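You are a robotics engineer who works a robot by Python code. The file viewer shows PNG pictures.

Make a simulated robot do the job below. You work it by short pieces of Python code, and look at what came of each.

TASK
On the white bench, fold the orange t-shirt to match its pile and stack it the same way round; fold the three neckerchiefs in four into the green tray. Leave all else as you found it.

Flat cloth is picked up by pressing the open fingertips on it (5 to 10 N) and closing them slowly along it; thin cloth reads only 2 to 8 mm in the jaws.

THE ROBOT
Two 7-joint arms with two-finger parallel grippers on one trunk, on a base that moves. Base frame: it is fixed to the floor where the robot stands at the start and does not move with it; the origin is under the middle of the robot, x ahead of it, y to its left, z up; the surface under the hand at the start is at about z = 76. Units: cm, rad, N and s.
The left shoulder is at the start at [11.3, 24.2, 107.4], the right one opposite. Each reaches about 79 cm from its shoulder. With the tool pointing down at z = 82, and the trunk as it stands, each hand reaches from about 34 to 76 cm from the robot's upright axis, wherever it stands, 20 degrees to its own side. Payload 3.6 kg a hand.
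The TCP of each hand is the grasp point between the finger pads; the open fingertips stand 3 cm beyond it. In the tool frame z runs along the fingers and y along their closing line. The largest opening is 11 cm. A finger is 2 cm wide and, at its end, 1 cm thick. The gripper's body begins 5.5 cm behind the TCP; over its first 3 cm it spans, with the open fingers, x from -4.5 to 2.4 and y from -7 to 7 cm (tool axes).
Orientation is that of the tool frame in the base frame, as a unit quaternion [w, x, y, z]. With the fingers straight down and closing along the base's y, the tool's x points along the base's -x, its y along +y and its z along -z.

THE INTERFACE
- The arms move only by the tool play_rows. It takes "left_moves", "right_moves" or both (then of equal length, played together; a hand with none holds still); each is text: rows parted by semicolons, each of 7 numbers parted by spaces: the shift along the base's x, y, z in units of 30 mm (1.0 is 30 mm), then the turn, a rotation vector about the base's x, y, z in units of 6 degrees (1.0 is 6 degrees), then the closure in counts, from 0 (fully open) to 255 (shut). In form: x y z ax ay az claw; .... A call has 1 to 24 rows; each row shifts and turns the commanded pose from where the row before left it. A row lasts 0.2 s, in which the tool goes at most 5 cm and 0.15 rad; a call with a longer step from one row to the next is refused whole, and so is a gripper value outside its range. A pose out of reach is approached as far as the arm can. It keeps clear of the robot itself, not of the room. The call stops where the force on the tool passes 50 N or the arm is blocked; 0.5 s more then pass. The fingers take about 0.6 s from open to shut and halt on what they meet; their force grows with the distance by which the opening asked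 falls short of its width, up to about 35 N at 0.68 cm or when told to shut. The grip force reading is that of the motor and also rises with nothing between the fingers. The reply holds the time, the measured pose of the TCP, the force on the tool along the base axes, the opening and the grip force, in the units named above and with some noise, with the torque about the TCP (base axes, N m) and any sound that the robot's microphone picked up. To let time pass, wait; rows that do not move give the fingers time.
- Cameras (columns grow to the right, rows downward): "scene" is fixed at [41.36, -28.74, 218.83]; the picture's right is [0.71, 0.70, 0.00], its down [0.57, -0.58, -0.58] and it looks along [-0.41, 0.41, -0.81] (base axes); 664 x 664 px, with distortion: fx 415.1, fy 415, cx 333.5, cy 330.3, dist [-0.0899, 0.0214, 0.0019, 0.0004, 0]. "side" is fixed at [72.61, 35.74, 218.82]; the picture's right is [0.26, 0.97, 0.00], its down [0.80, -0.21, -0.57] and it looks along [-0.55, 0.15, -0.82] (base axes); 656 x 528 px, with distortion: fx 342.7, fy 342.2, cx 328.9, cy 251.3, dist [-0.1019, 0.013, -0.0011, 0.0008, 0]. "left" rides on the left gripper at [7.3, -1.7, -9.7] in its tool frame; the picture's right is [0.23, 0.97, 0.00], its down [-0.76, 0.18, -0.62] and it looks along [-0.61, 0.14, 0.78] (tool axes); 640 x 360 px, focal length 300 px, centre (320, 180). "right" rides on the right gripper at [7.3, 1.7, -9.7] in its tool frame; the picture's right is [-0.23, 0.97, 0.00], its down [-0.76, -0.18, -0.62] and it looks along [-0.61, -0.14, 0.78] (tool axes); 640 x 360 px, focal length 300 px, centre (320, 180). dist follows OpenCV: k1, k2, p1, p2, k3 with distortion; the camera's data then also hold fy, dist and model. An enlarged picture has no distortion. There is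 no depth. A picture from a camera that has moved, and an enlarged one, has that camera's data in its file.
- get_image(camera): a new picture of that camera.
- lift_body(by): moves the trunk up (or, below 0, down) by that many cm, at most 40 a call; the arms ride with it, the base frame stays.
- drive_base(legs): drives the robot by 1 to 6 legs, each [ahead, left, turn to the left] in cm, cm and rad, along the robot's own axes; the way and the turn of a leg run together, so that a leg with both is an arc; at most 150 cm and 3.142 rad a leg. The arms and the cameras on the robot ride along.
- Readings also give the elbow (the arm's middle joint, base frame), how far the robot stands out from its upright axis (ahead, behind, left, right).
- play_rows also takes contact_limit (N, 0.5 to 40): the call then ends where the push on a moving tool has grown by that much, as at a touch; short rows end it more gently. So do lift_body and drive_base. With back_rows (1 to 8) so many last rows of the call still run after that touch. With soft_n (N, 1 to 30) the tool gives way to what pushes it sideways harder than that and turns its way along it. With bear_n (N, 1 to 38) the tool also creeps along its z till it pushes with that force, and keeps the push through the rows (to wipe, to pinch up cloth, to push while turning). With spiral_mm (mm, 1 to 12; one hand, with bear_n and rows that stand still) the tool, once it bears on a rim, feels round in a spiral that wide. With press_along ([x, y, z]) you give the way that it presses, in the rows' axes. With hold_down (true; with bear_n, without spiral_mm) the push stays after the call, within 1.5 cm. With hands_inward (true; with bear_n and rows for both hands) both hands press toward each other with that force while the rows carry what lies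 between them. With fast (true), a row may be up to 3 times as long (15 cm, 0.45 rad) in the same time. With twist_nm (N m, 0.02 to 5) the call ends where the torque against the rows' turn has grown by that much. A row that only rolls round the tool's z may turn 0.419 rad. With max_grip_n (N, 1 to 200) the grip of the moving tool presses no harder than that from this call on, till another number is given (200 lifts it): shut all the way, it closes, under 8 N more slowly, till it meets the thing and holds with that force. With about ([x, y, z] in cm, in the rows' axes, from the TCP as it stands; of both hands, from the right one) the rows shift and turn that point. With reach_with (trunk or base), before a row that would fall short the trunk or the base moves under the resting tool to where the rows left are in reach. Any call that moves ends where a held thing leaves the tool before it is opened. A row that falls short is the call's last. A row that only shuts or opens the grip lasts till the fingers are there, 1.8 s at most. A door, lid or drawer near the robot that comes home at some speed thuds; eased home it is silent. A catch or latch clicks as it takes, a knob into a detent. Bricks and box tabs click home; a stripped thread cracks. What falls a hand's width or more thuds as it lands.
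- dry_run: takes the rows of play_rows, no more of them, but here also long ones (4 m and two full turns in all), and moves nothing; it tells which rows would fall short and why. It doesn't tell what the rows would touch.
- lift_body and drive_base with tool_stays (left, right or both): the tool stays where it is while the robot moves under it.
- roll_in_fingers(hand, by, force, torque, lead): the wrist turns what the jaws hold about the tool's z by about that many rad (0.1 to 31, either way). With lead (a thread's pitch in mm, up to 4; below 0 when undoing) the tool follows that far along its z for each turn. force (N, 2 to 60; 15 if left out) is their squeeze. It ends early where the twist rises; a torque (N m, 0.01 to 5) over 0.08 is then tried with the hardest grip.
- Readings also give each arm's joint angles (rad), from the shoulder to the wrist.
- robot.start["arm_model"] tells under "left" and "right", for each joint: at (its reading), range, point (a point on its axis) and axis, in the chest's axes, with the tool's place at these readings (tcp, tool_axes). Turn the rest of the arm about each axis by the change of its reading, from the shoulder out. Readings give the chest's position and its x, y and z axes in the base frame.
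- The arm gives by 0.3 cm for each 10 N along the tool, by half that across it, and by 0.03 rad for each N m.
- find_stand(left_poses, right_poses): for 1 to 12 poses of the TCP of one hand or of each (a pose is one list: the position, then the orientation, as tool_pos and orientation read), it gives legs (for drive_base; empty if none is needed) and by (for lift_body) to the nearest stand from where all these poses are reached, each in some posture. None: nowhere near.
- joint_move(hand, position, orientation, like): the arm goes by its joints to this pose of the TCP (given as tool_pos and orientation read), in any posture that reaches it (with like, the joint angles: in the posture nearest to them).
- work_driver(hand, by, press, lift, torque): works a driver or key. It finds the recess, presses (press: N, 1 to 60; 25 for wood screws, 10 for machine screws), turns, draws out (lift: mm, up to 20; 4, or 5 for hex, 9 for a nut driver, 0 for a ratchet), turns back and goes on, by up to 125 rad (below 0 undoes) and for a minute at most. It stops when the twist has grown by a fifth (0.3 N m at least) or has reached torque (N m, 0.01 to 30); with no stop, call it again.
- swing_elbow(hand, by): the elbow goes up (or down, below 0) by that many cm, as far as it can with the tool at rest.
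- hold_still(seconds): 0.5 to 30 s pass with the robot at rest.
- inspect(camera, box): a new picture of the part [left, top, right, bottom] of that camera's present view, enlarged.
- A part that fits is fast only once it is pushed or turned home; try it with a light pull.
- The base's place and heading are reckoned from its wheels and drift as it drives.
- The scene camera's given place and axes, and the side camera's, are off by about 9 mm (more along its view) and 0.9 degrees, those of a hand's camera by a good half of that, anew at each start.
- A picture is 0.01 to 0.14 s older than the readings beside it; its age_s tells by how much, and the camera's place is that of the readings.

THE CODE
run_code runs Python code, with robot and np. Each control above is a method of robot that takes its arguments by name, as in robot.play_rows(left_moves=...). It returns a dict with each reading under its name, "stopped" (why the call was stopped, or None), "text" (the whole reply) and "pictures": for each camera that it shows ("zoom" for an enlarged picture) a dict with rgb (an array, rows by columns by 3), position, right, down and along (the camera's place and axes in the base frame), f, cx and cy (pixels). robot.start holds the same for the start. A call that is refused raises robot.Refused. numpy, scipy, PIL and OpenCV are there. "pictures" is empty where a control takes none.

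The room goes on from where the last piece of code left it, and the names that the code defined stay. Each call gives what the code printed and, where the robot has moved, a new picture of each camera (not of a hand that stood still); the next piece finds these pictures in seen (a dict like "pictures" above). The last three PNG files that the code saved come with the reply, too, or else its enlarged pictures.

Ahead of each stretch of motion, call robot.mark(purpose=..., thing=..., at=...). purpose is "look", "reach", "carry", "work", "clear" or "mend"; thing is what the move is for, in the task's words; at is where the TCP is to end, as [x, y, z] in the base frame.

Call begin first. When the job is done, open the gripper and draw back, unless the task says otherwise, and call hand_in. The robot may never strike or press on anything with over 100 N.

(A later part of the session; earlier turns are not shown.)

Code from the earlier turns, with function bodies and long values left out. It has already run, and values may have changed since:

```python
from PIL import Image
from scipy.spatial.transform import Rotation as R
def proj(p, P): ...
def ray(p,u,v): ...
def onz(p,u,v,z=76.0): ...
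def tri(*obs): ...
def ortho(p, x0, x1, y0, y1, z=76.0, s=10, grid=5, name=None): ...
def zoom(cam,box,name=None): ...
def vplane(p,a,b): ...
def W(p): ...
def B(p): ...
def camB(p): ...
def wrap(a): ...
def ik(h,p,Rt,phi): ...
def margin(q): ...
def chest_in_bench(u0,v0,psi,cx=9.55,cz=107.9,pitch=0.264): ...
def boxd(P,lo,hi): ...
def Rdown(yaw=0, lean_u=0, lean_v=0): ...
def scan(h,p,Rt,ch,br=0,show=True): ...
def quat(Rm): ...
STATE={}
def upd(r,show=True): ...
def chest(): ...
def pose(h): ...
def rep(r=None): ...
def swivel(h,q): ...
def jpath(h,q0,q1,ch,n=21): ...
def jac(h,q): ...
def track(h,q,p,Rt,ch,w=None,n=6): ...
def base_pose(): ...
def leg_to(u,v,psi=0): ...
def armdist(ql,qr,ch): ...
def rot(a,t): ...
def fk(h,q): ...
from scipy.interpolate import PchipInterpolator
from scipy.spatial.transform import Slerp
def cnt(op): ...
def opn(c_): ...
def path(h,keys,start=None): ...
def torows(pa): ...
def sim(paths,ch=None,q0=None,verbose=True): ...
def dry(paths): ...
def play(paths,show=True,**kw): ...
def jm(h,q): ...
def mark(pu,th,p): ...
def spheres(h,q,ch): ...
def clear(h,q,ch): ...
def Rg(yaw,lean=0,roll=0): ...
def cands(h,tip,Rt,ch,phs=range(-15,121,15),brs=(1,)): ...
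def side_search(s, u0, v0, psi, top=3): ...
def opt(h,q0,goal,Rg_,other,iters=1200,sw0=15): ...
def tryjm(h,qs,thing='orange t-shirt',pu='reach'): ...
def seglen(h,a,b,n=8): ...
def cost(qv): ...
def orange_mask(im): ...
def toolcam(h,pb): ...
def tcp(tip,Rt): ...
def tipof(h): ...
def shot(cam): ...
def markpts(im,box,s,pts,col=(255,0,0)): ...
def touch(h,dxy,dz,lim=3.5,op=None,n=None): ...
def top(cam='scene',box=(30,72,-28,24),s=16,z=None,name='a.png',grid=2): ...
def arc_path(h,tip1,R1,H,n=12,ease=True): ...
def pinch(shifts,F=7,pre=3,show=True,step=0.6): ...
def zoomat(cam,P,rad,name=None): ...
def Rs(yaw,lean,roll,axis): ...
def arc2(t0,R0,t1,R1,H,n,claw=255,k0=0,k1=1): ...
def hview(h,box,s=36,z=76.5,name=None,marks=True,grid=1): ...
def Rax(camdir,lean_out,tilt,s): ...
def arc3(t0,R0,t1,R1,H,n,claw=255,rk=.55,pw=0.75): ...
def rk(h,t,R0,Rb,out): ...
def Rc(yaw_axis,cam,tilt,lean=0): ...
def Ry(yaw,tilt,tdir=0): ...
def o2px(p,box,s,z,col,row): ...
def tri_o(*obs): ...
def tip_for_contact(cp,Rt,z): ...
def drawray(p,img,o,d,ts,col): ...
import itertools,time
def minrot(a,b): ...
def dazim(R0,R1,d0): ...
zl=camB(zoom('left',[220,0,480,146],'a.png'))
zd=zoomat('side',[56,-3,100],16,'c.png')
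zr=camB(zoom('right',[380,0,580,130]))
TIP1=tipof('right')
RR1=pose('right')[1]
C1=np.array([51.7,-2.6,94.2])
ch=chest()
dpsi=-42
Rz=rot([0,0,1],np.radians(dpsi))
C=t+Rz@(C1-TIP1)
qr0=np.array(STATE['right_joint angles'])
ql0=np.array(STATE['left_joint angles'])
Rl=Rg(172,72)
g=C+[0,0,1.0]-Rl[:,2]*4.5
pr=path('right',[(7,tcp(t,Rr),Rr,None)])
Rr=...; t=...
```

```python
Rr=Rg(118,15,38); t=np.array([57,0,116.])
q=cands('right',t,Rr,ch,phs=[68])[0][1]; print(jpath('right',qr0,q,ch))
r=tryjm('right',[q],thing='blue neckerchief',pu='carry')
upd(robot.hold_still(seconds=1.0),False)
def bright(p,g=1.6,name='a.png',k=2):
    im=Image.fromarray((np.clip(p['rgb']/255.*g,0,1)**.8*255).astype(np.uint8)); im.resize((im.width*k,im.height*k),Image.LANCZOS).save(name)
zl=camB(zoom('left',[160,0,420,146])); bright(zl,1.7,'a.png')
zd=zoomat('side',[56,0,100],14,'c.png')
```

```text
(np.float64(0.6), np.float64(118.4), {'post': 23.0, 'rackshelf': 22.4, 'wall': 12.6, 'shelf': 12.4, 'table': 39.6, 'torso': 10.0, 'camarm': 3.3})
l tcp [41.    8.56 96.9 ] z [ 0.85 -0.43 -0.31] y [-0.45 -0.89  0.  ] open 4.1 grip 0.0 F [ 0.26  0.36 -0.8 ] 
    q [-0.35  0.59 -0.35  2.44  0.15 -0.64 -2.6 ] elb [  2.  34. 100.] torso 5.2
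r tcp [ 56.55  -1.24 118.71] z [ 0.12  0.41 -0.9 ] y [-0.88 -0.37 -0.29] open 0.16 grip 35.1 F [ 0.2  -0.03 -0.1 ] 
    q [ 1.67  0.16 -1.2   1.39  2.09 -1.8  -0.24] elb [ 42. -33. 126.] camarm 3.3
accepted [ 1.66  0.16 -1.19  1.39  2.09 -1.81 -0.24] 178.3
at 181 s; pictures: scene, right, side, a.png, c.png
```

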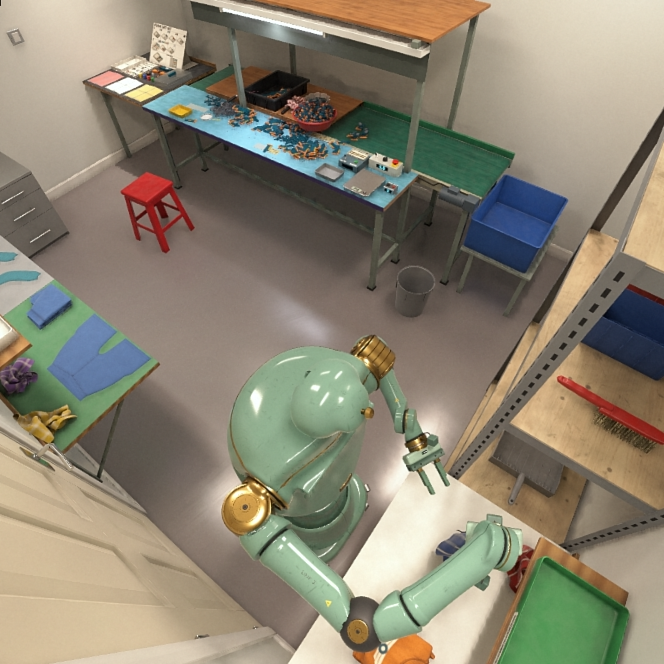

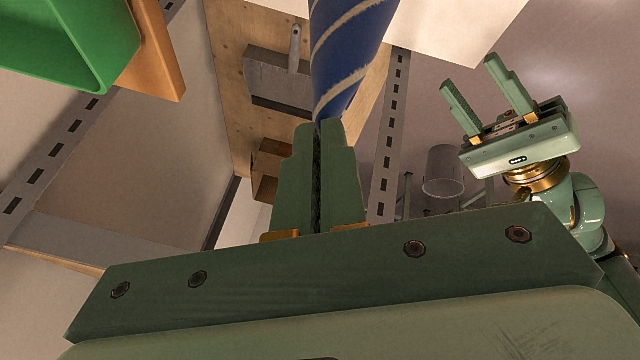

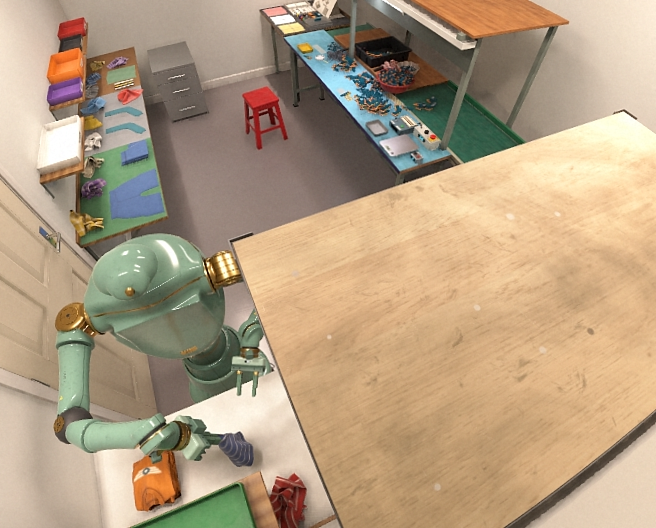

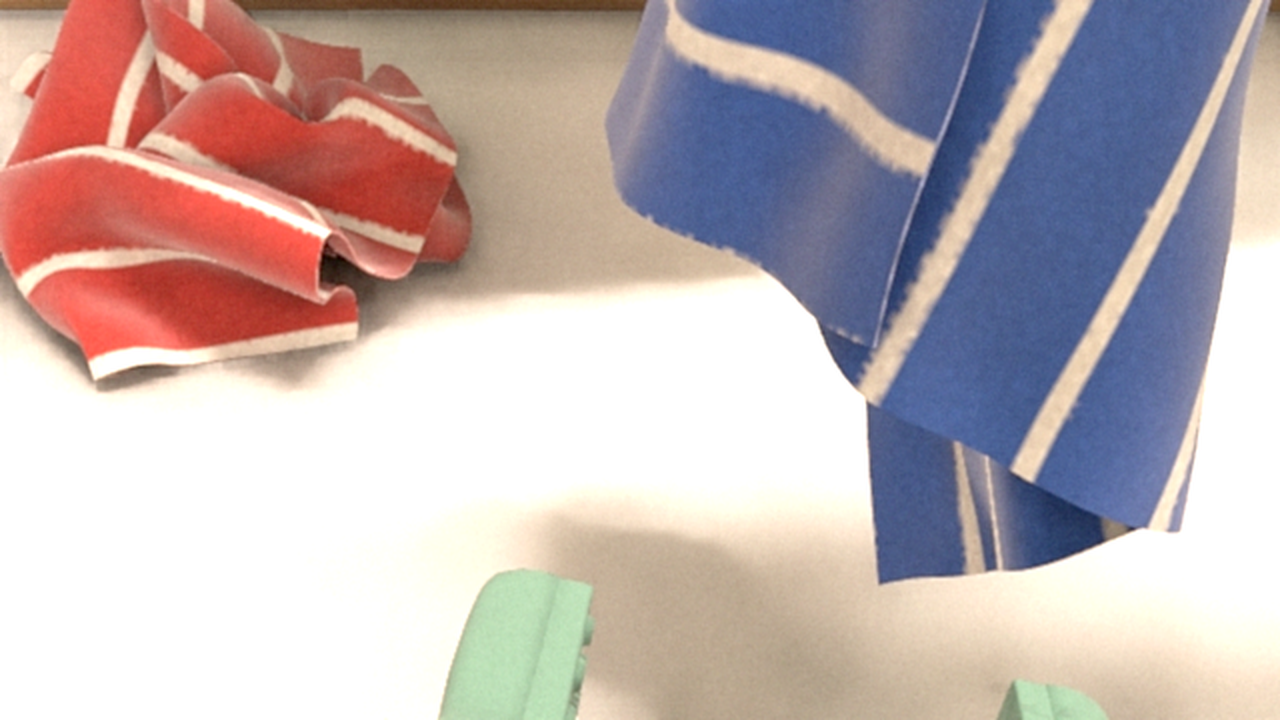

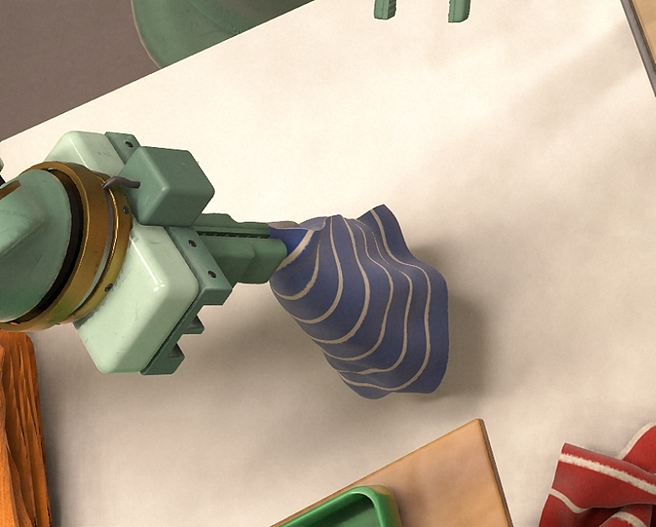

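```python
zs=zoomat('scene',[54,0,94],9,'a.png'); bright(zs,1.2,'a.png',1)
X=tri((zl,876/2,345/2),(zd,384,204)); print(X, proj(zs,X[0]))
for px in[(384,204),(400,232),(412,255),(440,272),(450,310)]: print([onz(zd,*px,z_).round(1) for z_ in(93,91.5)])
for px in[(872,398),(1022,474),(1160,528),(820,320)]: print([onz(zl,px[0]/2,px[1]/2,z_).round(1) for z_ in(92,91,90)])
```

```text
(array([52.71,  1.58, 92.15]), [0.62, 0.62]) [297.47 249.5 ]
[array([53.2,  2.3, 93. ]), array([52.9,  2. , 91.5])]
[array([55.2,  2.8, 93. ]), array([54.9,  2.6, 91.5])]
[array([56.8,  3.2, 93. ]), array([56.6,  2.9, 91.5])]
[array([58.5,  4.6, 93. ]), array([58.3,  4.4, 91.5])]
[array([60.9,  4.6, 93. ]), array([60.7,  4.3, 91.5])]
[array([51.6,  1.4, 92. ]), array([52.6,  0.6, 91. ]), array([53.7, -0.2, 90. ])]
[array([49.6, -0.4, 92. ]), array([50.5, -1.3, 91. ]), array([51.4, -2.2, 90. ])]
[array([48. , -2.2, 92. ]), array([48.9, -3.2, 91. ]), array([49.7, -4.2, 90. ])]
[array([53.5,  1.5, 92. ]), array([54.7,  0.7, 91. ]), array([55.9, -0.1, 90. ])]
at 181 s; pictures: a.png
```

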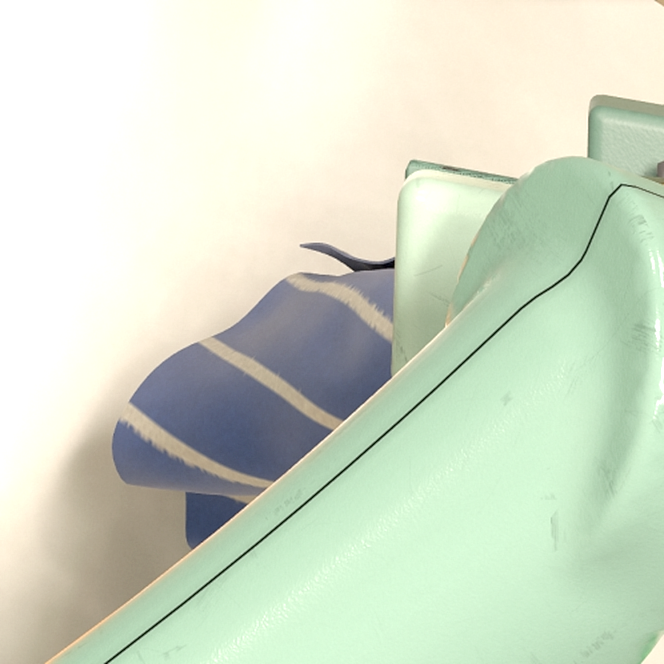

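```python
print(tri((zs,300,246),(zd,384,204)), tri((zs,290,275),(zl,872/2,398/2)))
C2=np.array([52.5,1.1,92.0]); ZL2=zl
Rl=Rg(178,72); yl=-Rl[:,1]   # toward left
g=C2+[0,0,1.2]+yl*1.1-Rl[:,2]*3.0
ql0=np.array(STATE['left_joint angles']); qr0=np.array(STATE['right_joint angles'])
for c_ in cands('left',g,Rl,ch,phs=range(30,71,10)): print(c_[0],c_[1],round(c_[2],1),c_[3],jpath('left',ql0,c_[1],ch),armdist(c_[1],qr0,ch))
pl=path('left',[(7,tcp(g,Rl),Rl,3.0),(3,tcp(g,Rl)+5*Rl[:,2],None,None)]); Q,w=sim({'left':pl})
```

```text
(array([52.83,  1.98, 91.24]), [0.01, 0.01]) (array([52.75,  0.88, 91.17]), [0.28, 0.28])
30 [ 0.39  0.52 -1.2   2.18 -0.24 -1.62 -1.38] 2.7 torso (np.float64(2.9), np.float64(93.1), {'post': 7.4, 'rackshelf': 16.9, 'wall': 51.2, 'shelf': 27.0, 'table': 15.9, 'torso': 2.6, 'camarm': 7.0}) 19.542994389842168
40 [ 0.56  0.56 -1.37  2.18 -0.13 -1.75 -1.19] 2.7 torso (np.float64(3.5), np.float64(93.0), {'post': 7.4, 'rackshelf': 16.9, 'wall': 51.2, 'shelf': 26.9, 'table': 16.1, 'torso': 2.5, 'camarm': 6.3}) 19.542896264130878
50 [ 0.74  0.58 -1.56  2.18 -0.01 -1.88 -1.  ] 2.7 torso (np.float64(4.5), np.float64(92.9), {'post': 7.4, 'rackshelf': 16.9, 'wall': 50.7, 'shelf': 26.8, 'table': 16.2, 'torso': 2.2, 'camarm': 5.6}) 19.54263188189045
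60 [ 0.91  0.57 -1.75  2.18  0.13 -2.01 -0.81] 2.7 torso (np.float64(6.2), np.float64(92.8), {'post': 7.4, 'rackshelf': 16.0, 'wall': 49.5, 'shelf': 26.9, 'table': 16.3, 'torso': 1.9, 'camarm': 4.8}) 19.54211398235148
70 [ 1.08  0.53 -1.92  2.18  0.28 -2.12 -0.6 ] 2.7 torso (np.float64(8.3), np.float64(92.5), {'post': 5.4, 'rackshelf': 11.8, 'wall': 47.9, 'shelf': 27.0, 'table': 16.3, 'torso': 1.4, 'camarm': 4.1}) 19.5412602945342
sim 10 rows {'l.torso': (-7.41, 7), 'l.jl': (0.09, 1)}
    left [-0.13 -0.16 -0.38  2.01 -0.44 -0.73 -2.55] sw -26
at 181 s; pictures: none, as the robot has not moved
```

```python
q=cands('left',g,Rl,ch,phs=[40])[0][1]
r=tryjm('left',[q],thing='blue neckerchief',pu='reach')
L2=shot('left'); print(proj(L2,C2))
zl=zoomat('left',C2+[0,0,.5],4.5); bright(zl,1.7,'a.png')
zs=zoomat('scene',[52,1,93],8); bright(zs,1.2,'b.png',1)
zd=zoomat('side',[52,1,93],8); bright(zd,1.2,'c.png',1)
```

```text
l tcp [46.83  2.52 95.25] z [ 0.95 -0.04 -0.31] y [-0.04 -1.   -0.  ] open 4.1 grip 0.1 F [ 0.75  0.28 -0.2 ] 
    q [ 0.53  0.56 -1.34  2.18 -0.15 -1.73 -1.23] elb [ 23.  31. 100.] torso 2.7
r tcp [ 56.56  -1.26 118.69] z [ 0.12  0.41 -0.9 ] y [-0.88 -0.37 -0.29] open 0.16 grip 35.0 F [ 0.08 -0.11  0.1 ] 
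    q [ 1.67  0.16 -1.2   1.39  2.09 -1.8  -0.24] elb [ 42. -33. 126.] camarm 3.3
accepted [ 0.56  0.56 -1.37  2.18 -0.13 -1.75 -1.19] 182.8
[334.14 131.13]
at 183 s; pictures: scene, left, side, a.png, b.png, c.png
```

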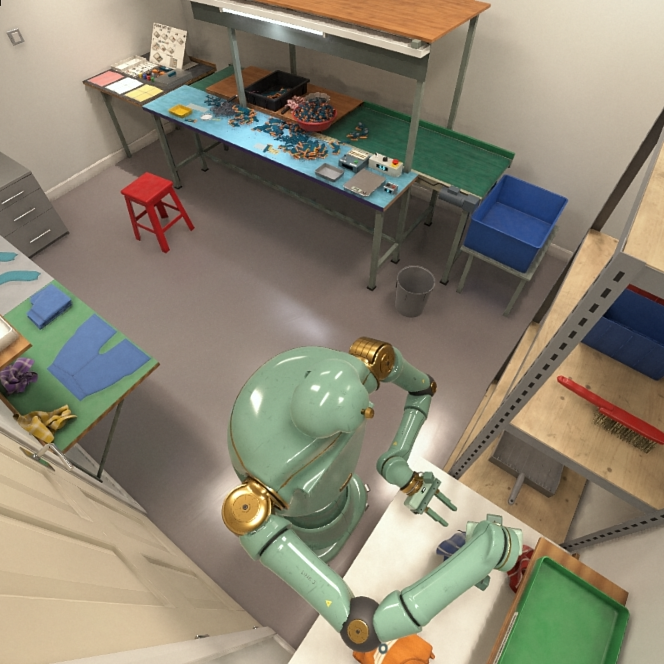

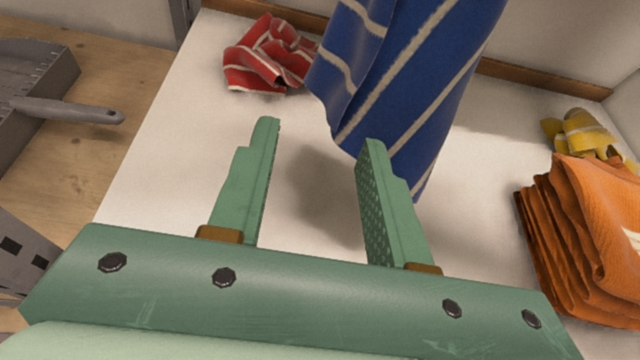

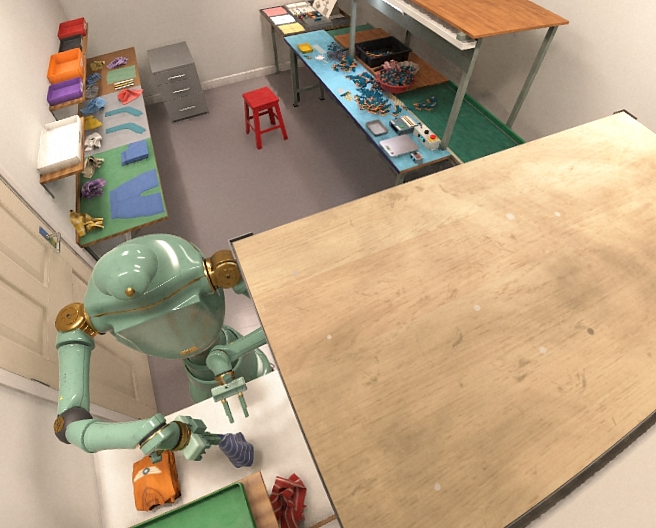

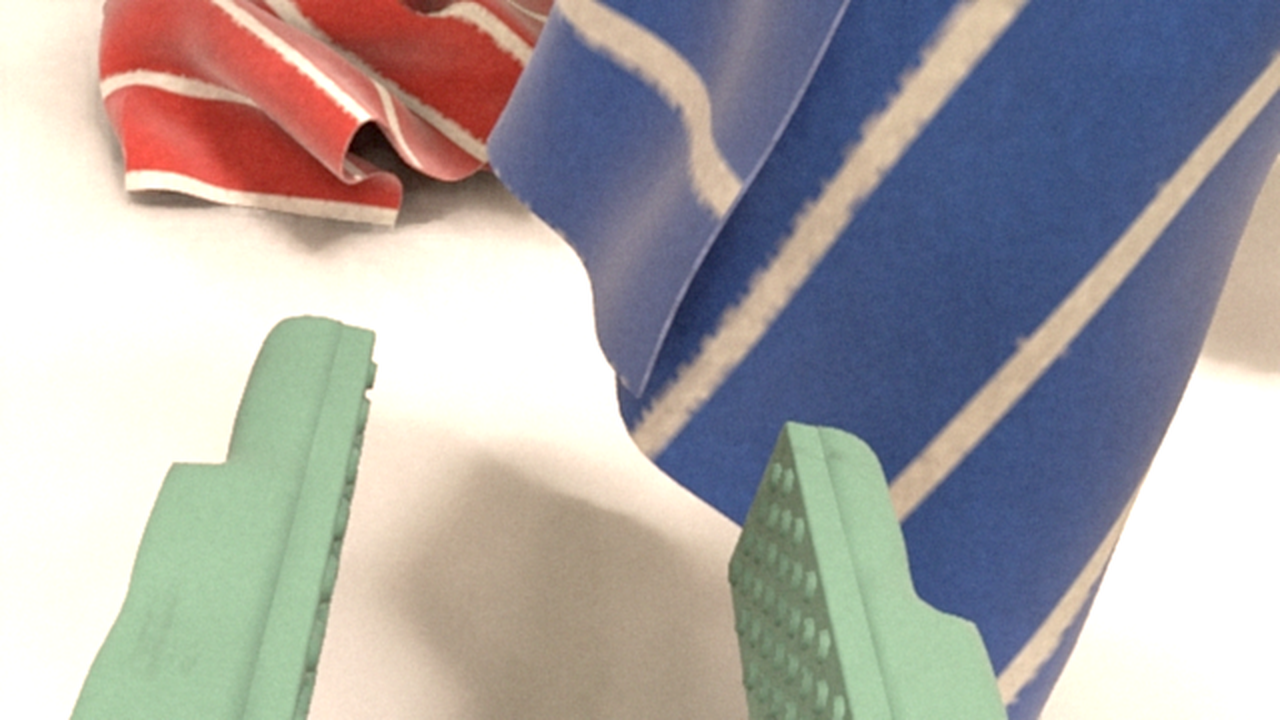

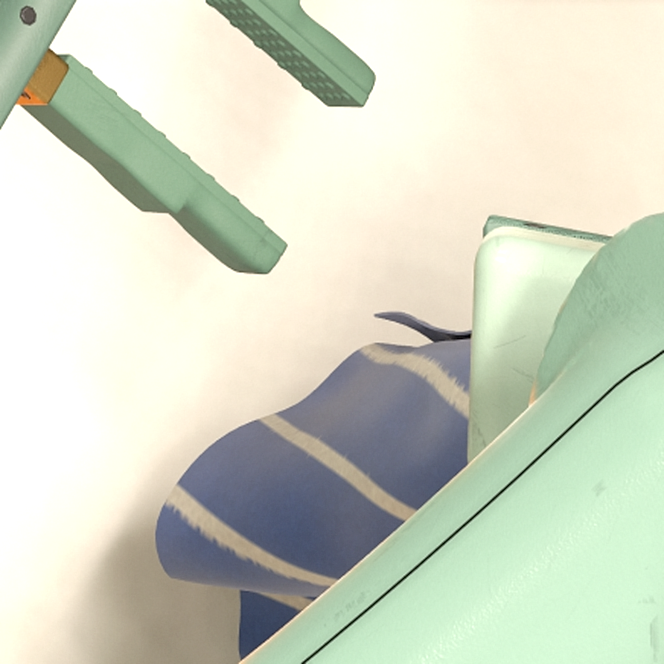

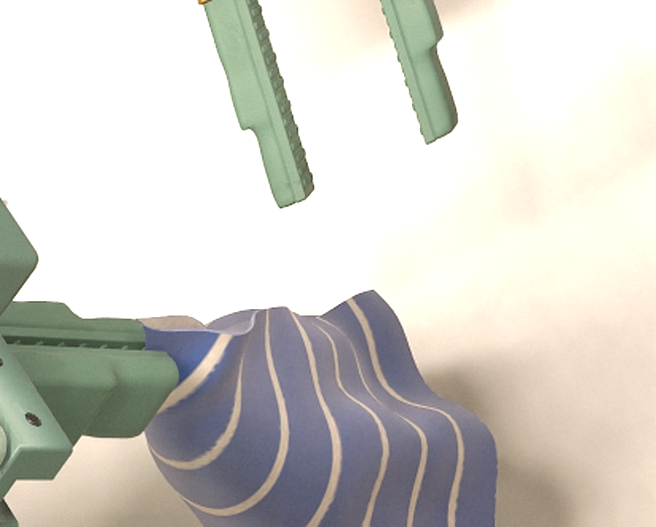

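```python
fr=tri((zs,287,246),(zd,300,200)); fl=tri((zs,362,106),(zd,428,143)); cc=tri((zs,375,315),(zd,373,290)); print(fr,fl,cc)
p,Rl=pose('left'); tp=tipof('left')
top_mid=(fr[0]+fl[0])/2; print('told top mid',tp+Rl[:,0]*0.9,'seen',top_mid)
print('corner in tool axes rel. to tip centre',Rl.T@(cc[0]-top_mid)+[.9,0,0])
X=tri((zl,640/2,396/2),(ZL2,876/2,345/2)); print(X,Rl.T@(X[0]-tp))
X=tri((zl,645/2,450/2),(ZL2,872/2,398/2)); print('lobe',X,Rl.T@(X[0]-tp))
X=tri((zl,733/2,200/2),(ZL2,928/2,160/2)); print('stripe7',X,Rl.T@(X[0]-tp))
for nm,P in dict(a=tp+Rl[:,0]*.9+Rl[:,1]*2.05,b=tp+Rl[:,0]*.9-Rl[:,1]*2.05,c=tp-Rl[:,0]*.9+Rl[:,1]*2.05).items(): print(nm,proj(zl,P)*2)
```

```text
(array([50.06,  1.23, 94.83]), [0.04, 0.04]) (array([50.14,  5.68, 94.52]), [0.02, 0.02]) (array([53.12,  2.14, 91.24]), [0.0, 0.0])
told top mid [49.96  2.4  95.18] seen [50.1   3.45 94.67]
corner in tool axes rel. to tip centre [-1.42  1.2   3.97]
(array([52.23,  1.11, 92.34]), [0.11, 0.11]) [-1.09  1.2   3.08]
lobe (array([52.45,  0.7 , 91.07]), [0.09, 0.09]) [-2.22  1.6   3.7 ]
stripe7 (array([52.92,  0.74, 95.02]), [0.13, 0.13]) [1.68 1.55 2.93]
a [784.81 384.94]
b [379.45 298.65]
c [731.19 528.79]
at 183 s; pictures: none, as the robot has not moved
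```

```python
p,Rl=pose('left'); p1=p+Rl@np.array([0.2,-0.15,5.6])
pl=path('left',[(2,p+Rl@np.array([0.2,-0.15,2.6]),None,None),(4,p1,None,None)])
sim({'left':pl}); mark('reach','blue neckerchief',p1); play({'left':pl})
upd(robot.hold_still(seconds=.5),False)
zl=zoomat('left',tipof('left')-Rl[:,2],4.0); bright(zl,1.7,'a.png')
zs=zoomat('scene',[53,2,93],7); bright(zs,1.2,'b.png',1)
zd=zoomat('side',[53,2,93],7); bright(zd,1.2,'c.png',1)
```

```text
sim 6 rows {'l.torso': (4.2, 1)}
    left [ 0.64  0.53 -1.33  2.   -0.12 -1.58 -1.22] sw 47
   left joints allow a turn about the tool's z of : [2.967, -3.316]
l tcp [52.16  2.4  93.66] z [ 0.95 -0.04 -0.31] y [-0.04 -1.   -0.  ] open 4.1 grip 0.0 F [ 0.64  0.2  -0.2 ] 
    q [ 0.63  0.53 -1.32  2.   -0.13 -1.57 -1.23] elb [ 25.  31. 101.] camarm 6.6
r tcp [ 56.57  -1.27 118.69] z [ 0.12  0.41 -0.9 ] y [-0.88 -0.37 -0.29] open 0.16 grip 34.7 F [ 0.38 -0.16  0.  ] 
    q [ 1.67  0.16 -1.2   1.39  2.09 -1.8  -0.24] elb [ 42. -33. 126.] camarm 3.3
at 185 s; pictures: scene, left, side, a.png, b.png, c.png
```

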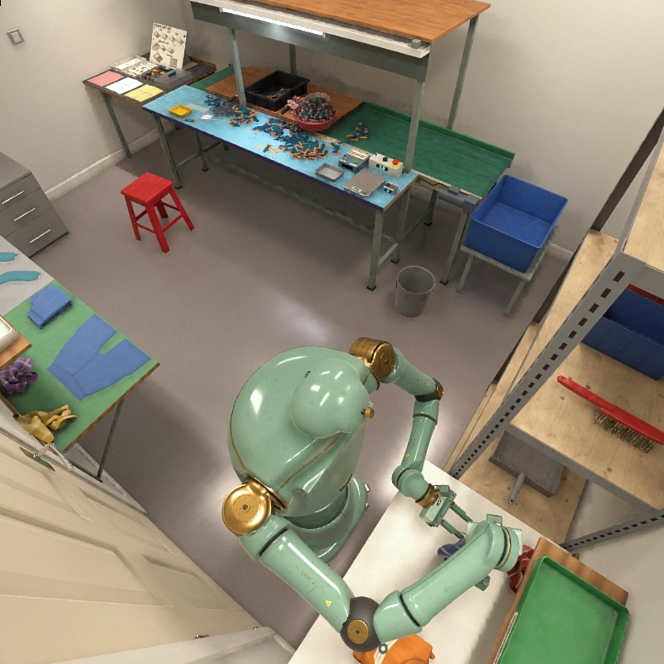

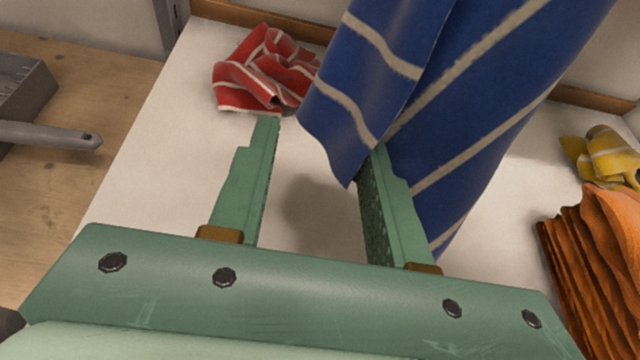

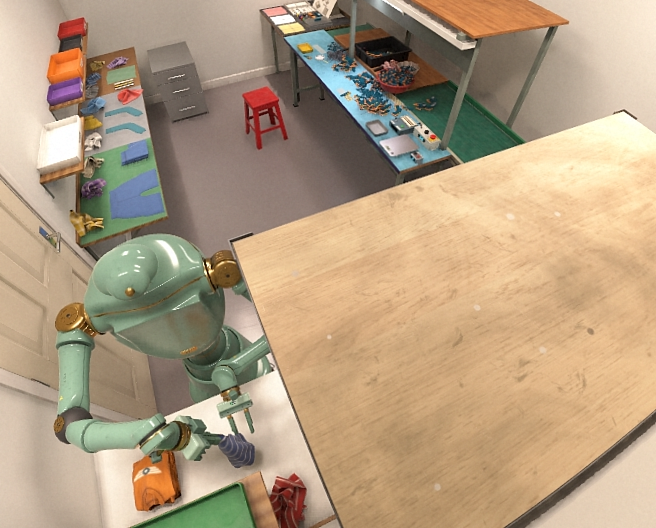

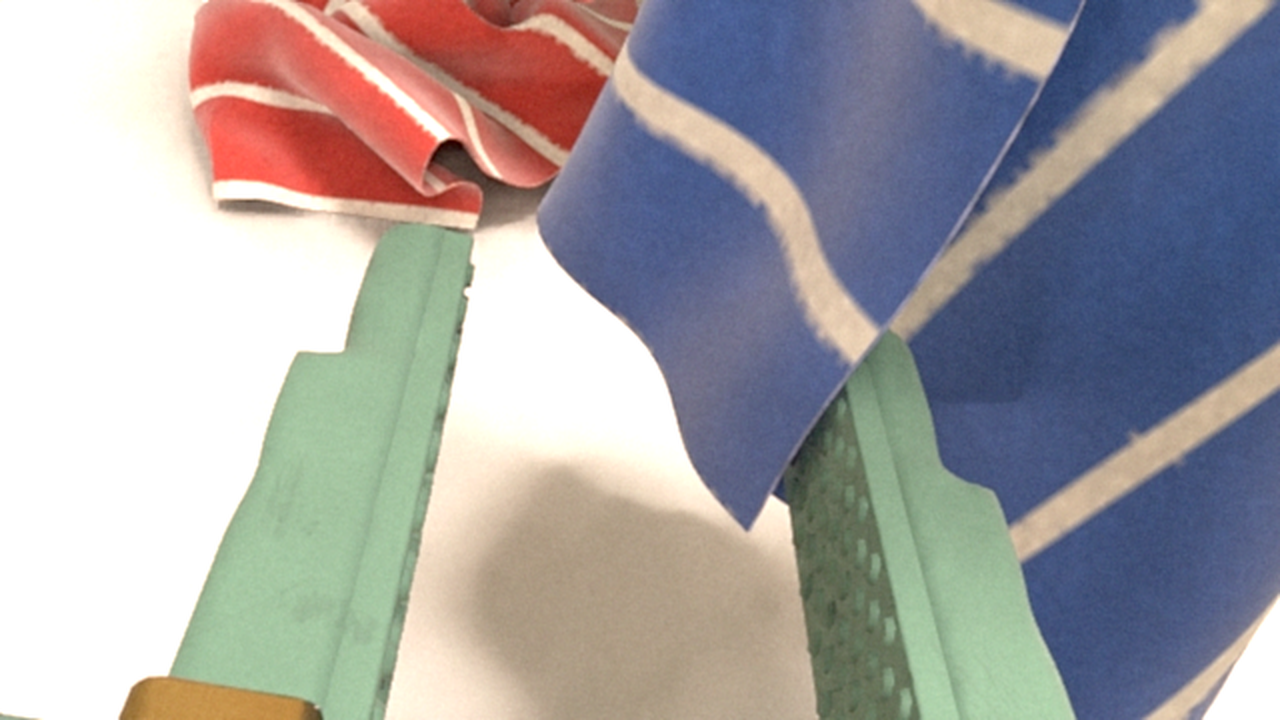

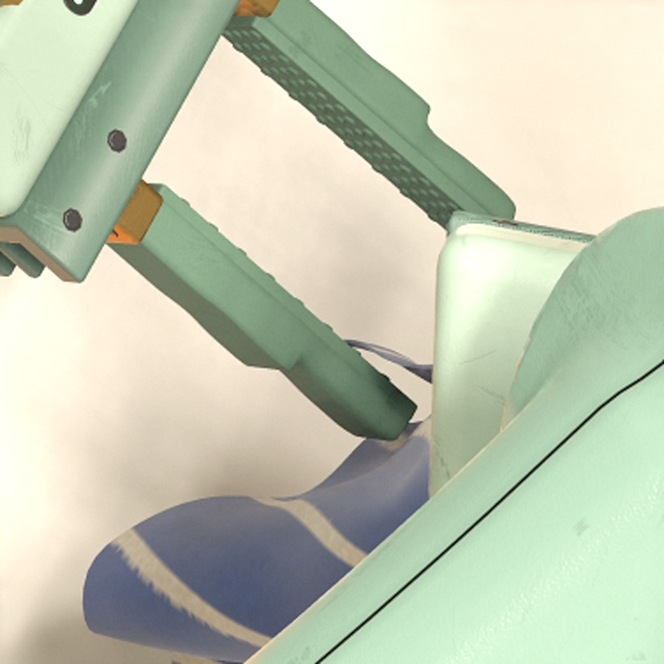

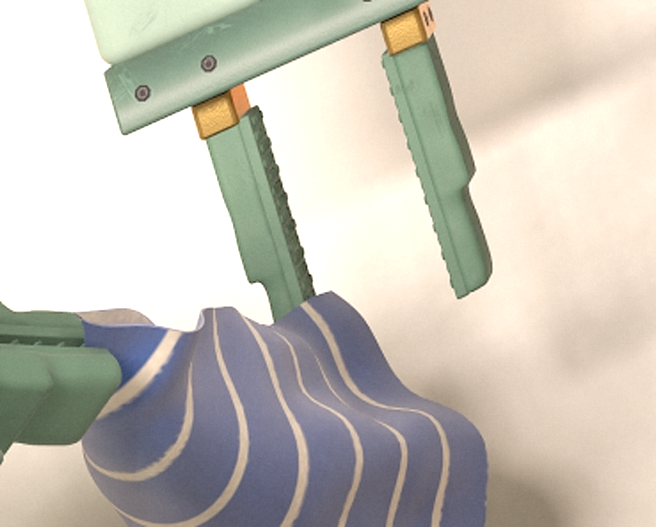

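```python
p,Rl=pose('left'); p1=p+Rl@np.array([0,1.35,0])
pl=path('left',[(4,p1,None,0.8),(1,None,None,0),(2,None,None,None)])
mark('reach','blue neckerchief',p1); play({'left':pl})
zl=zoomat('left',tipof('left')-Rl[:,2],4.0); bright(zl,1.7,'a.png')
zs=zoomat('scene',[53,2,93],7); bright(zs,1.2,'b.png',1)
```

```text
left_mean force : [0.67, 0.44, -0.18]
   right_mean force : [0.22, -0.08, 0.04]
   left joints allow a turn about the tool's z of : [3.142, -3.142]
l tcp [52.17  1.1  93.67] z [ 0.95 -0.04 -0.31] y [-0.04 -1.   -0.  ] open 0.16 grip 34.7 F [ 0.67  0.4  -0.3 ] 
    q [ 0.62  0.49 -1.32  1.98 -0.13 -1.59 -1.24] elb [ 26.  29. 100.] camarm 6.6
r tcp [ 56.58  -1.27 118.69] z [ 0.12  0.41 -0.9 ] y [-0.88 -0.37 -0.29] open 0.16 grip 34.2 F [ 0.18 -0.13 -0.1 ] 
    q [ 1.67  0.16 -1.2   1.39  2.09 -1.8  -0.24] elb [ 42. -33. 126.] camarm 3.3
at 187 s; pictures: scene, left, side, a.png, b.png
```

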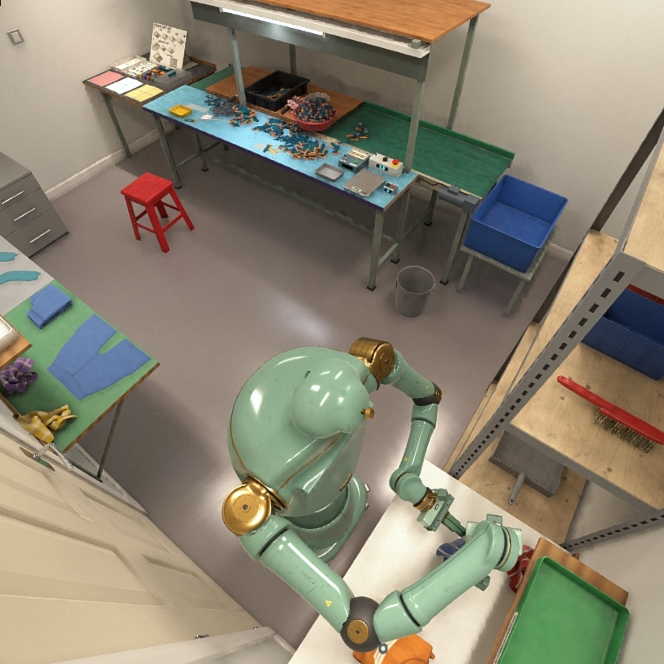

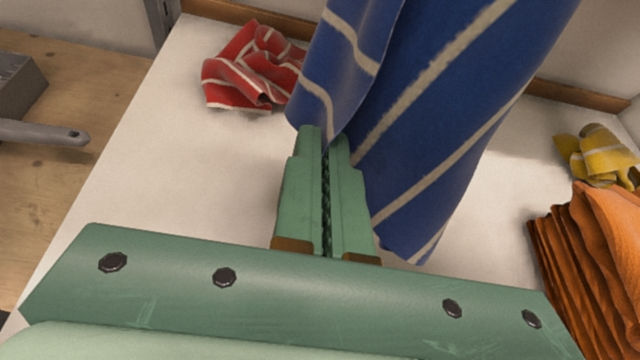

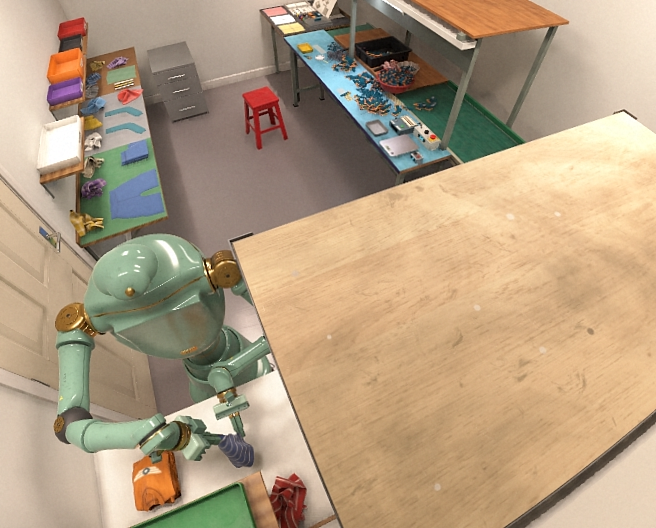

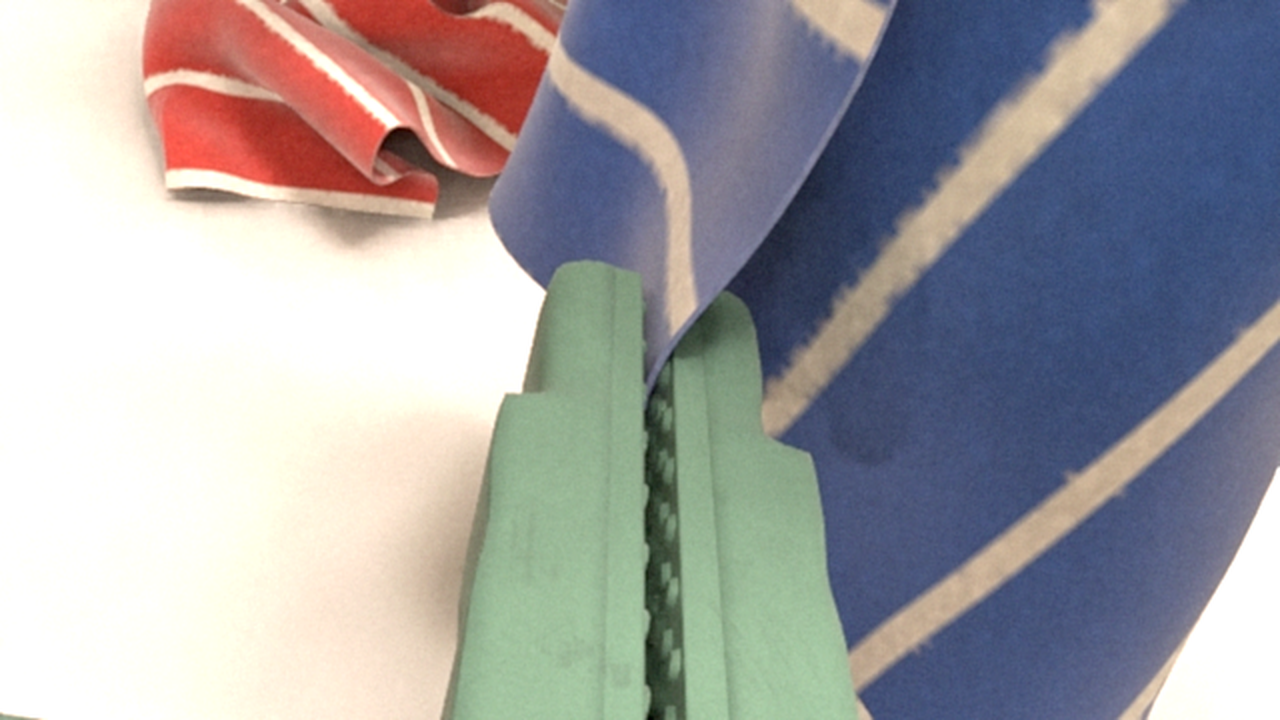

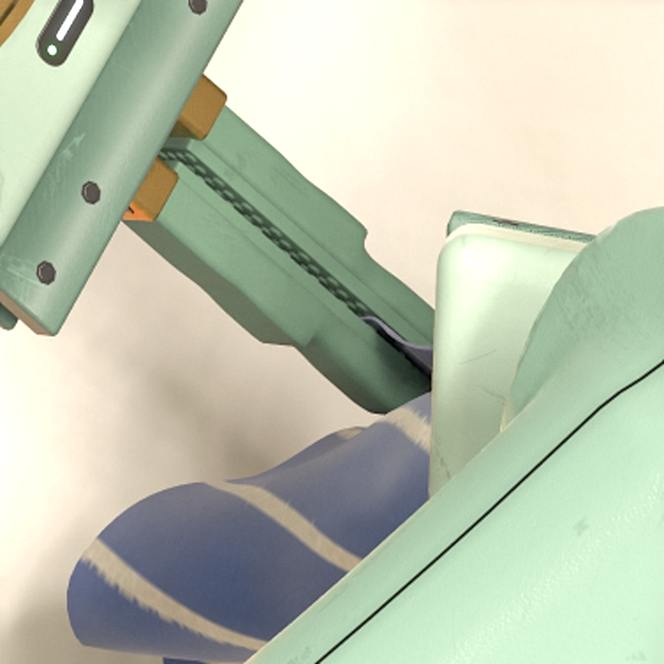

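```python
def Rroll(Rt,deg): return Rt@rot([0,0,1],np.radians(deg))
def pair_path(keys,n_each,start=None):
    """keys: list of (centre tip, dir (unit, right->left), halfspan, Rl, Rr)"""
    tl,tr=(tipof('left'),tipof('right')) if start is None else start[:2]
    Rl0,Rr0=(pose('left')[1],pose('right')[1]) if start is None else start[2:4]
    d=tl-tr; K=[((tl+tr)/2,d/np.linalg.norm(d),np.linalg.norm(d)/2,Rl0,Rr0)]+[(np.array(k[0],float),np.array(k[1],float)/np.linalg.norm(k[1]),*k[2:]) for k in keys]
    T=np.r_[0,np.cumsum(n_each)]; ts=np.arange(T[-1]+1)
    Cc=PchipInterpolator(T,np.array([k[0] for k in K]))(ts); D=PchipInterpolator(T,np.array([k[1] for k in K]))(ts); D/=np.linalg.norm(D,axis=1)[:,None]; Hs=PchipInterpolator(T,[k[2] for k in K])(ts)
    out={}
    for h,sg,j in(('left',1,3),('right',-1,4)):
        RR=Slerp(T,R.from_matrix(np.array([k[j] for k in K])))(ts).as_matrix()
        out[h]=[(Cc[i]+sg*D[i]*Hs[i]-3*RR[i][:,2],RR[i],255) for i in range(len(ts))]
    return out
def mid(Ra,Rb,k): return Slerp([0,1],R.from_matrix([Ra,Rb]))([k]).as_matrix()[0]
Rl0=pose('left')[1]; Rr0=pose('right')[1]
for yr,lr,yl,ll in [(210,45,165,50),(205,40,160,45),(215,50,170,55)]:
    RrS=Rg(yr,lr); RlS=Rroll(Rg(yl,ll),35)
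    keys=[([54,-.5,105],[-.05,.7,-.7],10.9,mid(Rl0,RlS,.5),mid(Rr0,RrS,.5)),([51,-1,103],[0,1,0],11.0,RlS,RrS),([51.5,-1,99.5],[0,1,0],11.0,RlS,RrS),([61,-1,89],[0,1,0],11.0,RlS,RrS),([54,-1,84.5],[0,1,0],11.0,RlS,RrS),([50.5,-1,78.5],[0,1,0],11.0,RlS,RrS)]
    pp=pair_path(keys,[7,7,2,5,4,4]); Q,w=sim(pp); print(w['arms'],w['r.wall'],w['l.post'])
```

```text
sim 29 rows {'l.post': (0.02, 21), 'l.table': (4.39, 29), 'l.jl': (0.04, 13), 'r.wall': (2.22, 16), 'r.camarm': (3.45, 1)}
    left [ 0.65  0.82 -1.47  1.88 -0.01 -1.01 -2.02] sw 77
    right [ 0.67  0.57 -1.4   1.8   0.27 -1.   -1.85] sw 57
(14.39, 10) (2.22, 16) (0.02, 21)
sim 29 rows {'l.post': (-1.31, 21), 'l.jl': (0.07, 12), 'r.wall': (3.94, 16), 'r.camarm': (3.44, 1)}
    left [ 0.7   0.84 -1.46  1.89  0.18 -0.93 -2.23] sw 81
    right [ 0.74  0.53 -1.44  1.8   0.42 -1.17 -1.74] sw 58
(14.04, 10) (3.94, 16) (-1.31, 21)
sim 29 rows {'l.post': (1.19, 21), 'l.table': (3.52, 29), 'l.jl': (0.02, 13), 'r.wall': (0.49, 15), 'r.camarm': (3.46, 1)}
    left [ 0.62  0.78 -1.5   1.86 -0.15 -1.12 -1.82] sw 74
    right [ 0.58  0.6  -1.32  1.78  0.15 -0.8  -1.99] sw 57
(14.68, 9) (0.49, 15) (1.19, 21)
at 187 s; pictures: none, as the robot has not moved
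```

```python
def foldkeys(us,vc,hs,RlS,RrS,RlE=None,RrE=None):
    RlE=RlS if RlE is None else RlE; RrE=RrS if RrE is None else RrE
    f=lambda k:(mid(RlS,RlE,k),mid(RrS,RrE,k)); y=[0,1,0]
    return [([us+1,vc,99.5],y,hs,*f(.1)),([us+10.5,vc,89],y,hs,*f(.7)),([us+4,vc,84.5],y,hs,*f(1)),([us+.5,vc,78.5],y,hs,*f(1))]
for us,vc in[(50,-3),(48,-4)]:
  for yr,lr,yl,ll,rl in [(205,40,170,45,30),(210,45,175,50,35)]:
    RrS=Rg(yr,lr); RlS=Rroll(Rg(yl,ll),rl); tl=np.array([us+.5,vc+11,102]); tr=np.array([us+.5,vc-11,102])
    for sl,sr in[(30,20),(45,30)]:
        a=cands('left',tl,RlS,ch,phs=[sl]); b=cands('right',tr,RrS,ch,phs=[sr])
        if not a or not b: print(us,vc,yr,sl,sr,'no ik',bool(a),bool(b)); continue
        pp=pair_path(foldkeys(us,vc,11,RlS,RrS),[2,5,4,4],start=(tl,tr,RlS,RrS))
        print(us,vc,yr,lr,yl,ll,rl,sl,sr,a[0][1],b[0][1]); Q,w=sim(pp,q0={'left':a[0][1],'right':b[0][1]})
```

```text
50 -3 205 30 20 no ik False True
50 -3 205 45 30 no ik False True
50 -3 210 30 20 no ik False True
50 -3 210 45 30 no ik False True
48 -4 205 30 20 no ik False True
48 -4 205 45 30 no ik False True
48 -4 210 30 20 no ik False False
48 -4 210 45 30 no ik False False
at 187 s; pictures: none, as the robot has not moved
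```

```python
def foldkeys(us,vc,hs,RlS,RrS,RlE=None,RrE=None):
    RlE=RlS if RlE is None else RlE; RrE=RrS if RrE is None else RrE
    f=lambda k:(mid(RlS,RlE,k),mid(RrS,RrE,k)); y=[0,1,0]
    return [([us+1.5,vc,99.],y,hs,*f(.1)),([us+10.5,vc,89],y,hs,*f(.7)),([us+4,vc,84.5],y,hs,*f(1)),([us+.5,vc,78.5],y,hs,*f(1))]
for us,vc in[(52,-4)]:
  for yr,lr,yl,ll,rl in [(200,35,170,35,25),(205,40,165,38,25)]:
    RrS=Rg(yr,lr); RlS=Rroll(Rg(yl,ll),rl); tl=np.array([us+1,vc+11,102]); tr=np.array([us+1,vc-11,102])
    for sl,sr in[(25,20),(40,30)]:
        a=cands('left',tl,RlS,ch,phs=[sl]); b=cands('right',tr,RrS,ch,phs=[sr])
        if not a or not b: print(us,vc,yr,sl,sr,'no ik',bool(a),bool(b)); continue
        pp=pair_path(foldkeys(us,vc,11,RlS,RrS,Rroll(Rg(yl,48),33),Rg(yr+10,48)),[2,5,4,4],start=(tl,tr,RlS,RrS))
        print(us,vc,yr,lr,yl,ll,rl,sl,sr,a[0][1],b[0][1]); Q,w=sim(pp,q0={'left':a[0][1],'right':b[0][1]})
# the same by rows from here
for yr,lr,yl,ll,rl in [(200,35,170,35,25),(195,35,180,35,25),(195,35,180,35,10)]:
    RrS=Rg(yr,lr); RlS=Rroll(Rg(yl,ll),rl); us,vc=52,-4
    keys=[([55,-2,104.5],[-.05,.7,-.7],10.9,mid(Rl0,RlS,.5),mid(Rr0,RrS,.5)),([us+1,vc,102],[0,1,0],11.0,RlS,RrS)]+foldkeys(us,vc,11,RlS,RrS,Rroll(Rg(yl,48),rl+8),Rg(yr+10,48))
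    pp=pair_path(keys,[7,7,2,5,4,4]); Q,w=sim(pp)
```

```text
52 -4 200 35 170 35 25 25 20 [ 0.6   0.3  -0.51  2.25  1.32 -2.53 -2.04] [ 0.62  0.18 -0.56  2.19  1.27 -2.48 -1.77]
sim 15 rows {'l.post': (3.25, 7), 'l.table': (4.82, 15)}
    left [ 0.22  0.49 -0.82  1.82  0.1  -1.07 -2.55] sw 34
    right [ 0.21  0.42 -0.73  1.76  0.38 -0.88 -2.59] sw 30
52 -4 200 35 170 35 25 40 30 [ 0.74  0.48 -0.69  2.25  1.36 -2.34 -1.94] [ 0.71  0.3  -0.67  2.19  1.31 -2.37 -1.69]
sim 15 rows {'l.post': (2.29, 7), 'l.table': (4.82, 15)}
    left [ 0.31  0.55 -0.95  1.82  0.11 -1.09 -2.41] sw 42
    right [ 0.26  0.46 -0.8   1.76  0.36 -0.87 -2.5 ] sw 34
52 -4 205 40 165 38 25 25 20 [ 0.55  0.32 -0.47  2.28  1.23 -2.36 -2.25] [ 0.55  0.22 -0.52  2.24  1.14 -2.26 -2.01]
sim 15 rows {'l.post': (2.76, 7), 'l.table': (4.82, 15)}
    left [ 0.16  0.47 -0.7   1.82  0.18 -0.97 -2.8 ] sw 32
    right [ 0.19  0.39 -0.65  1.75  0.54 -0.87 -2.83] sw 28
52 -4 205 40 165 38 25 40 30 [ 0.69  0.51 -0.65  2.28  1.26 -2.19 -2.13] [ 0.64  0.34 -0.63  2.24  1.17 -2.16 -1.92]
sim 15 rows {'l.post': (1.7, 7), 'l.table': (4.82, 15)}
    left [ 0.25  0.55 -0.85  1.82  0.16 -0.99 -2.62] sw 41
    right [ 0.24  0.45 -0.74  1.75  0.5  -0.84 -2.72] sw 34
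sim 29 rows {'l.post': (-0.24, 21), 'l.rackshelf': (4.16, 14), 'l.table': (4.82, 29), 'r.wall': (2.3, 25), 'r.camarm': (3.44, 1)}
    left [ 0.6   0.66 -1.34  1.82  0.13 -1.16 -2.05] sw 62
    right [ 0.6   0.63 -1.28  1.76  0.22 -0.84 -1.97] sw 60
sim 29 rows {'l.post': (1.12, 21), 'l.table': (4.82, 29), 'r.wall': (2.73, 25), 'r.camarm': (3.42, 1)}
    left [ 0.59  0.59 -1.34  1.8   0.17 -1.38 -1.87] sw 55
    right [ 0.66  0.62 -1.39  1.77  0.17 -0.95 -1.74] sw 62
sim 29 rows {'l.post': (1.8, 21), 'r.wall': (2.73, 25), 'r.camarm': (3.42, 1)}
    left [ 0.52  0.57 -1.24  1.8   0.14 -1.36 -1.69] sw 50
    right [ 0.66  0.62 -1.39  1.77  0.17 -0.95 -1.74] sw 62
at 187 s; pictures: none, as the robot has not moved
```

```python
_clear0=clear
def clear(h,q,ch):
    d=_clear0(h,q,ch); P,r=spheres(h,q,ch); d['pile']=(boxd(P,[46,-41,70],[65,-26,86])-r).min(); return d
for us,vc in[(52,-2),(50,-2),(52,-1)]:
  for yr,lr,yl,ll,rl in [(195,32,182,32,20),(190,32,188,32,25)]:
    RrS=Rg(yr,lr); RlS=Rroll(Rg(yl,ll),rl); tl=np.array([us+1.5,vc+11,102]); tr=np.array([us+1.5,vc-11,102])
    for sl,sr in[(30,35)]:
        a=cands('left',tl,RlS,ch,phs=[sl]); b=cands('right',tr,RrS,ch,phs=[sr])
        if not a or not b: print(us,vc,yr,sl,sr,'no ik',bool(a),bool(b)); continue
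        pp=pair_path(foldkeys(us,vc,11,RlS,RrS,Rroll(Rg(yl,42),rl+8),Rg(yr+8,42)),[2,5,4,4],start=(tl,tr,RlS,RrS))
        print(us,vc,yr,lr,yl,ll,rl,sl,sr,a[0][1],round(a[0][2],1),a[0][3],b[0][1],round(b[0][2],1),b[0][3]); Q,w=sim(pp,q0={'left':a[0][1],'right':b[0][1]})
```

```text
52 -2 195 32 182 32 20 30 35 [ 0.69  0.34 -0.57  2.2   1.5  -2.74 -1.55] 4.5 post [ 0.84  0.28 -0.8   2.1   1.39 -2.44 -1.45] 8.8 camarm
sim 15 rows {'l.post': (2.15, 7), 'r.pile': (3.36, 15)}
    left [ 0.37  0.52 -0.96  1.82  0.26 -1.38 -2.11] sw 41
    right [ 0.44  0.44 -1.02  1.75  0.36 -1.14 -2.09] sw 37
52 -2 190 30 35 no ik False True
50 -2 195 30 35 no ik False True
50 -2 190 30 35 no ik False True
52 -1 195 32 182 32 20 30 35 [ 0.67  0.36 -0.54  2.21  1.5  -2.72 -1.58] 4.5 post [ 0.85  0.26 -0.82  2.08  1.39 -2.44 -1.43] 8.8 camarm
sim 15 rows {'l.post': (1.94, 7), 'r.pile': (4.36, 15)}
    left [ 0.34  0.53 -0.91  1.83  0.26 -1.36 -2.16] sw 41
    right [ 0.46  0.42 -1.06  1.74  0.35 -1.15 -2.05] sw 37
52 -1 190 30 35 no ik False True
at 187 s; pictures: none, as the robot has not moved
```

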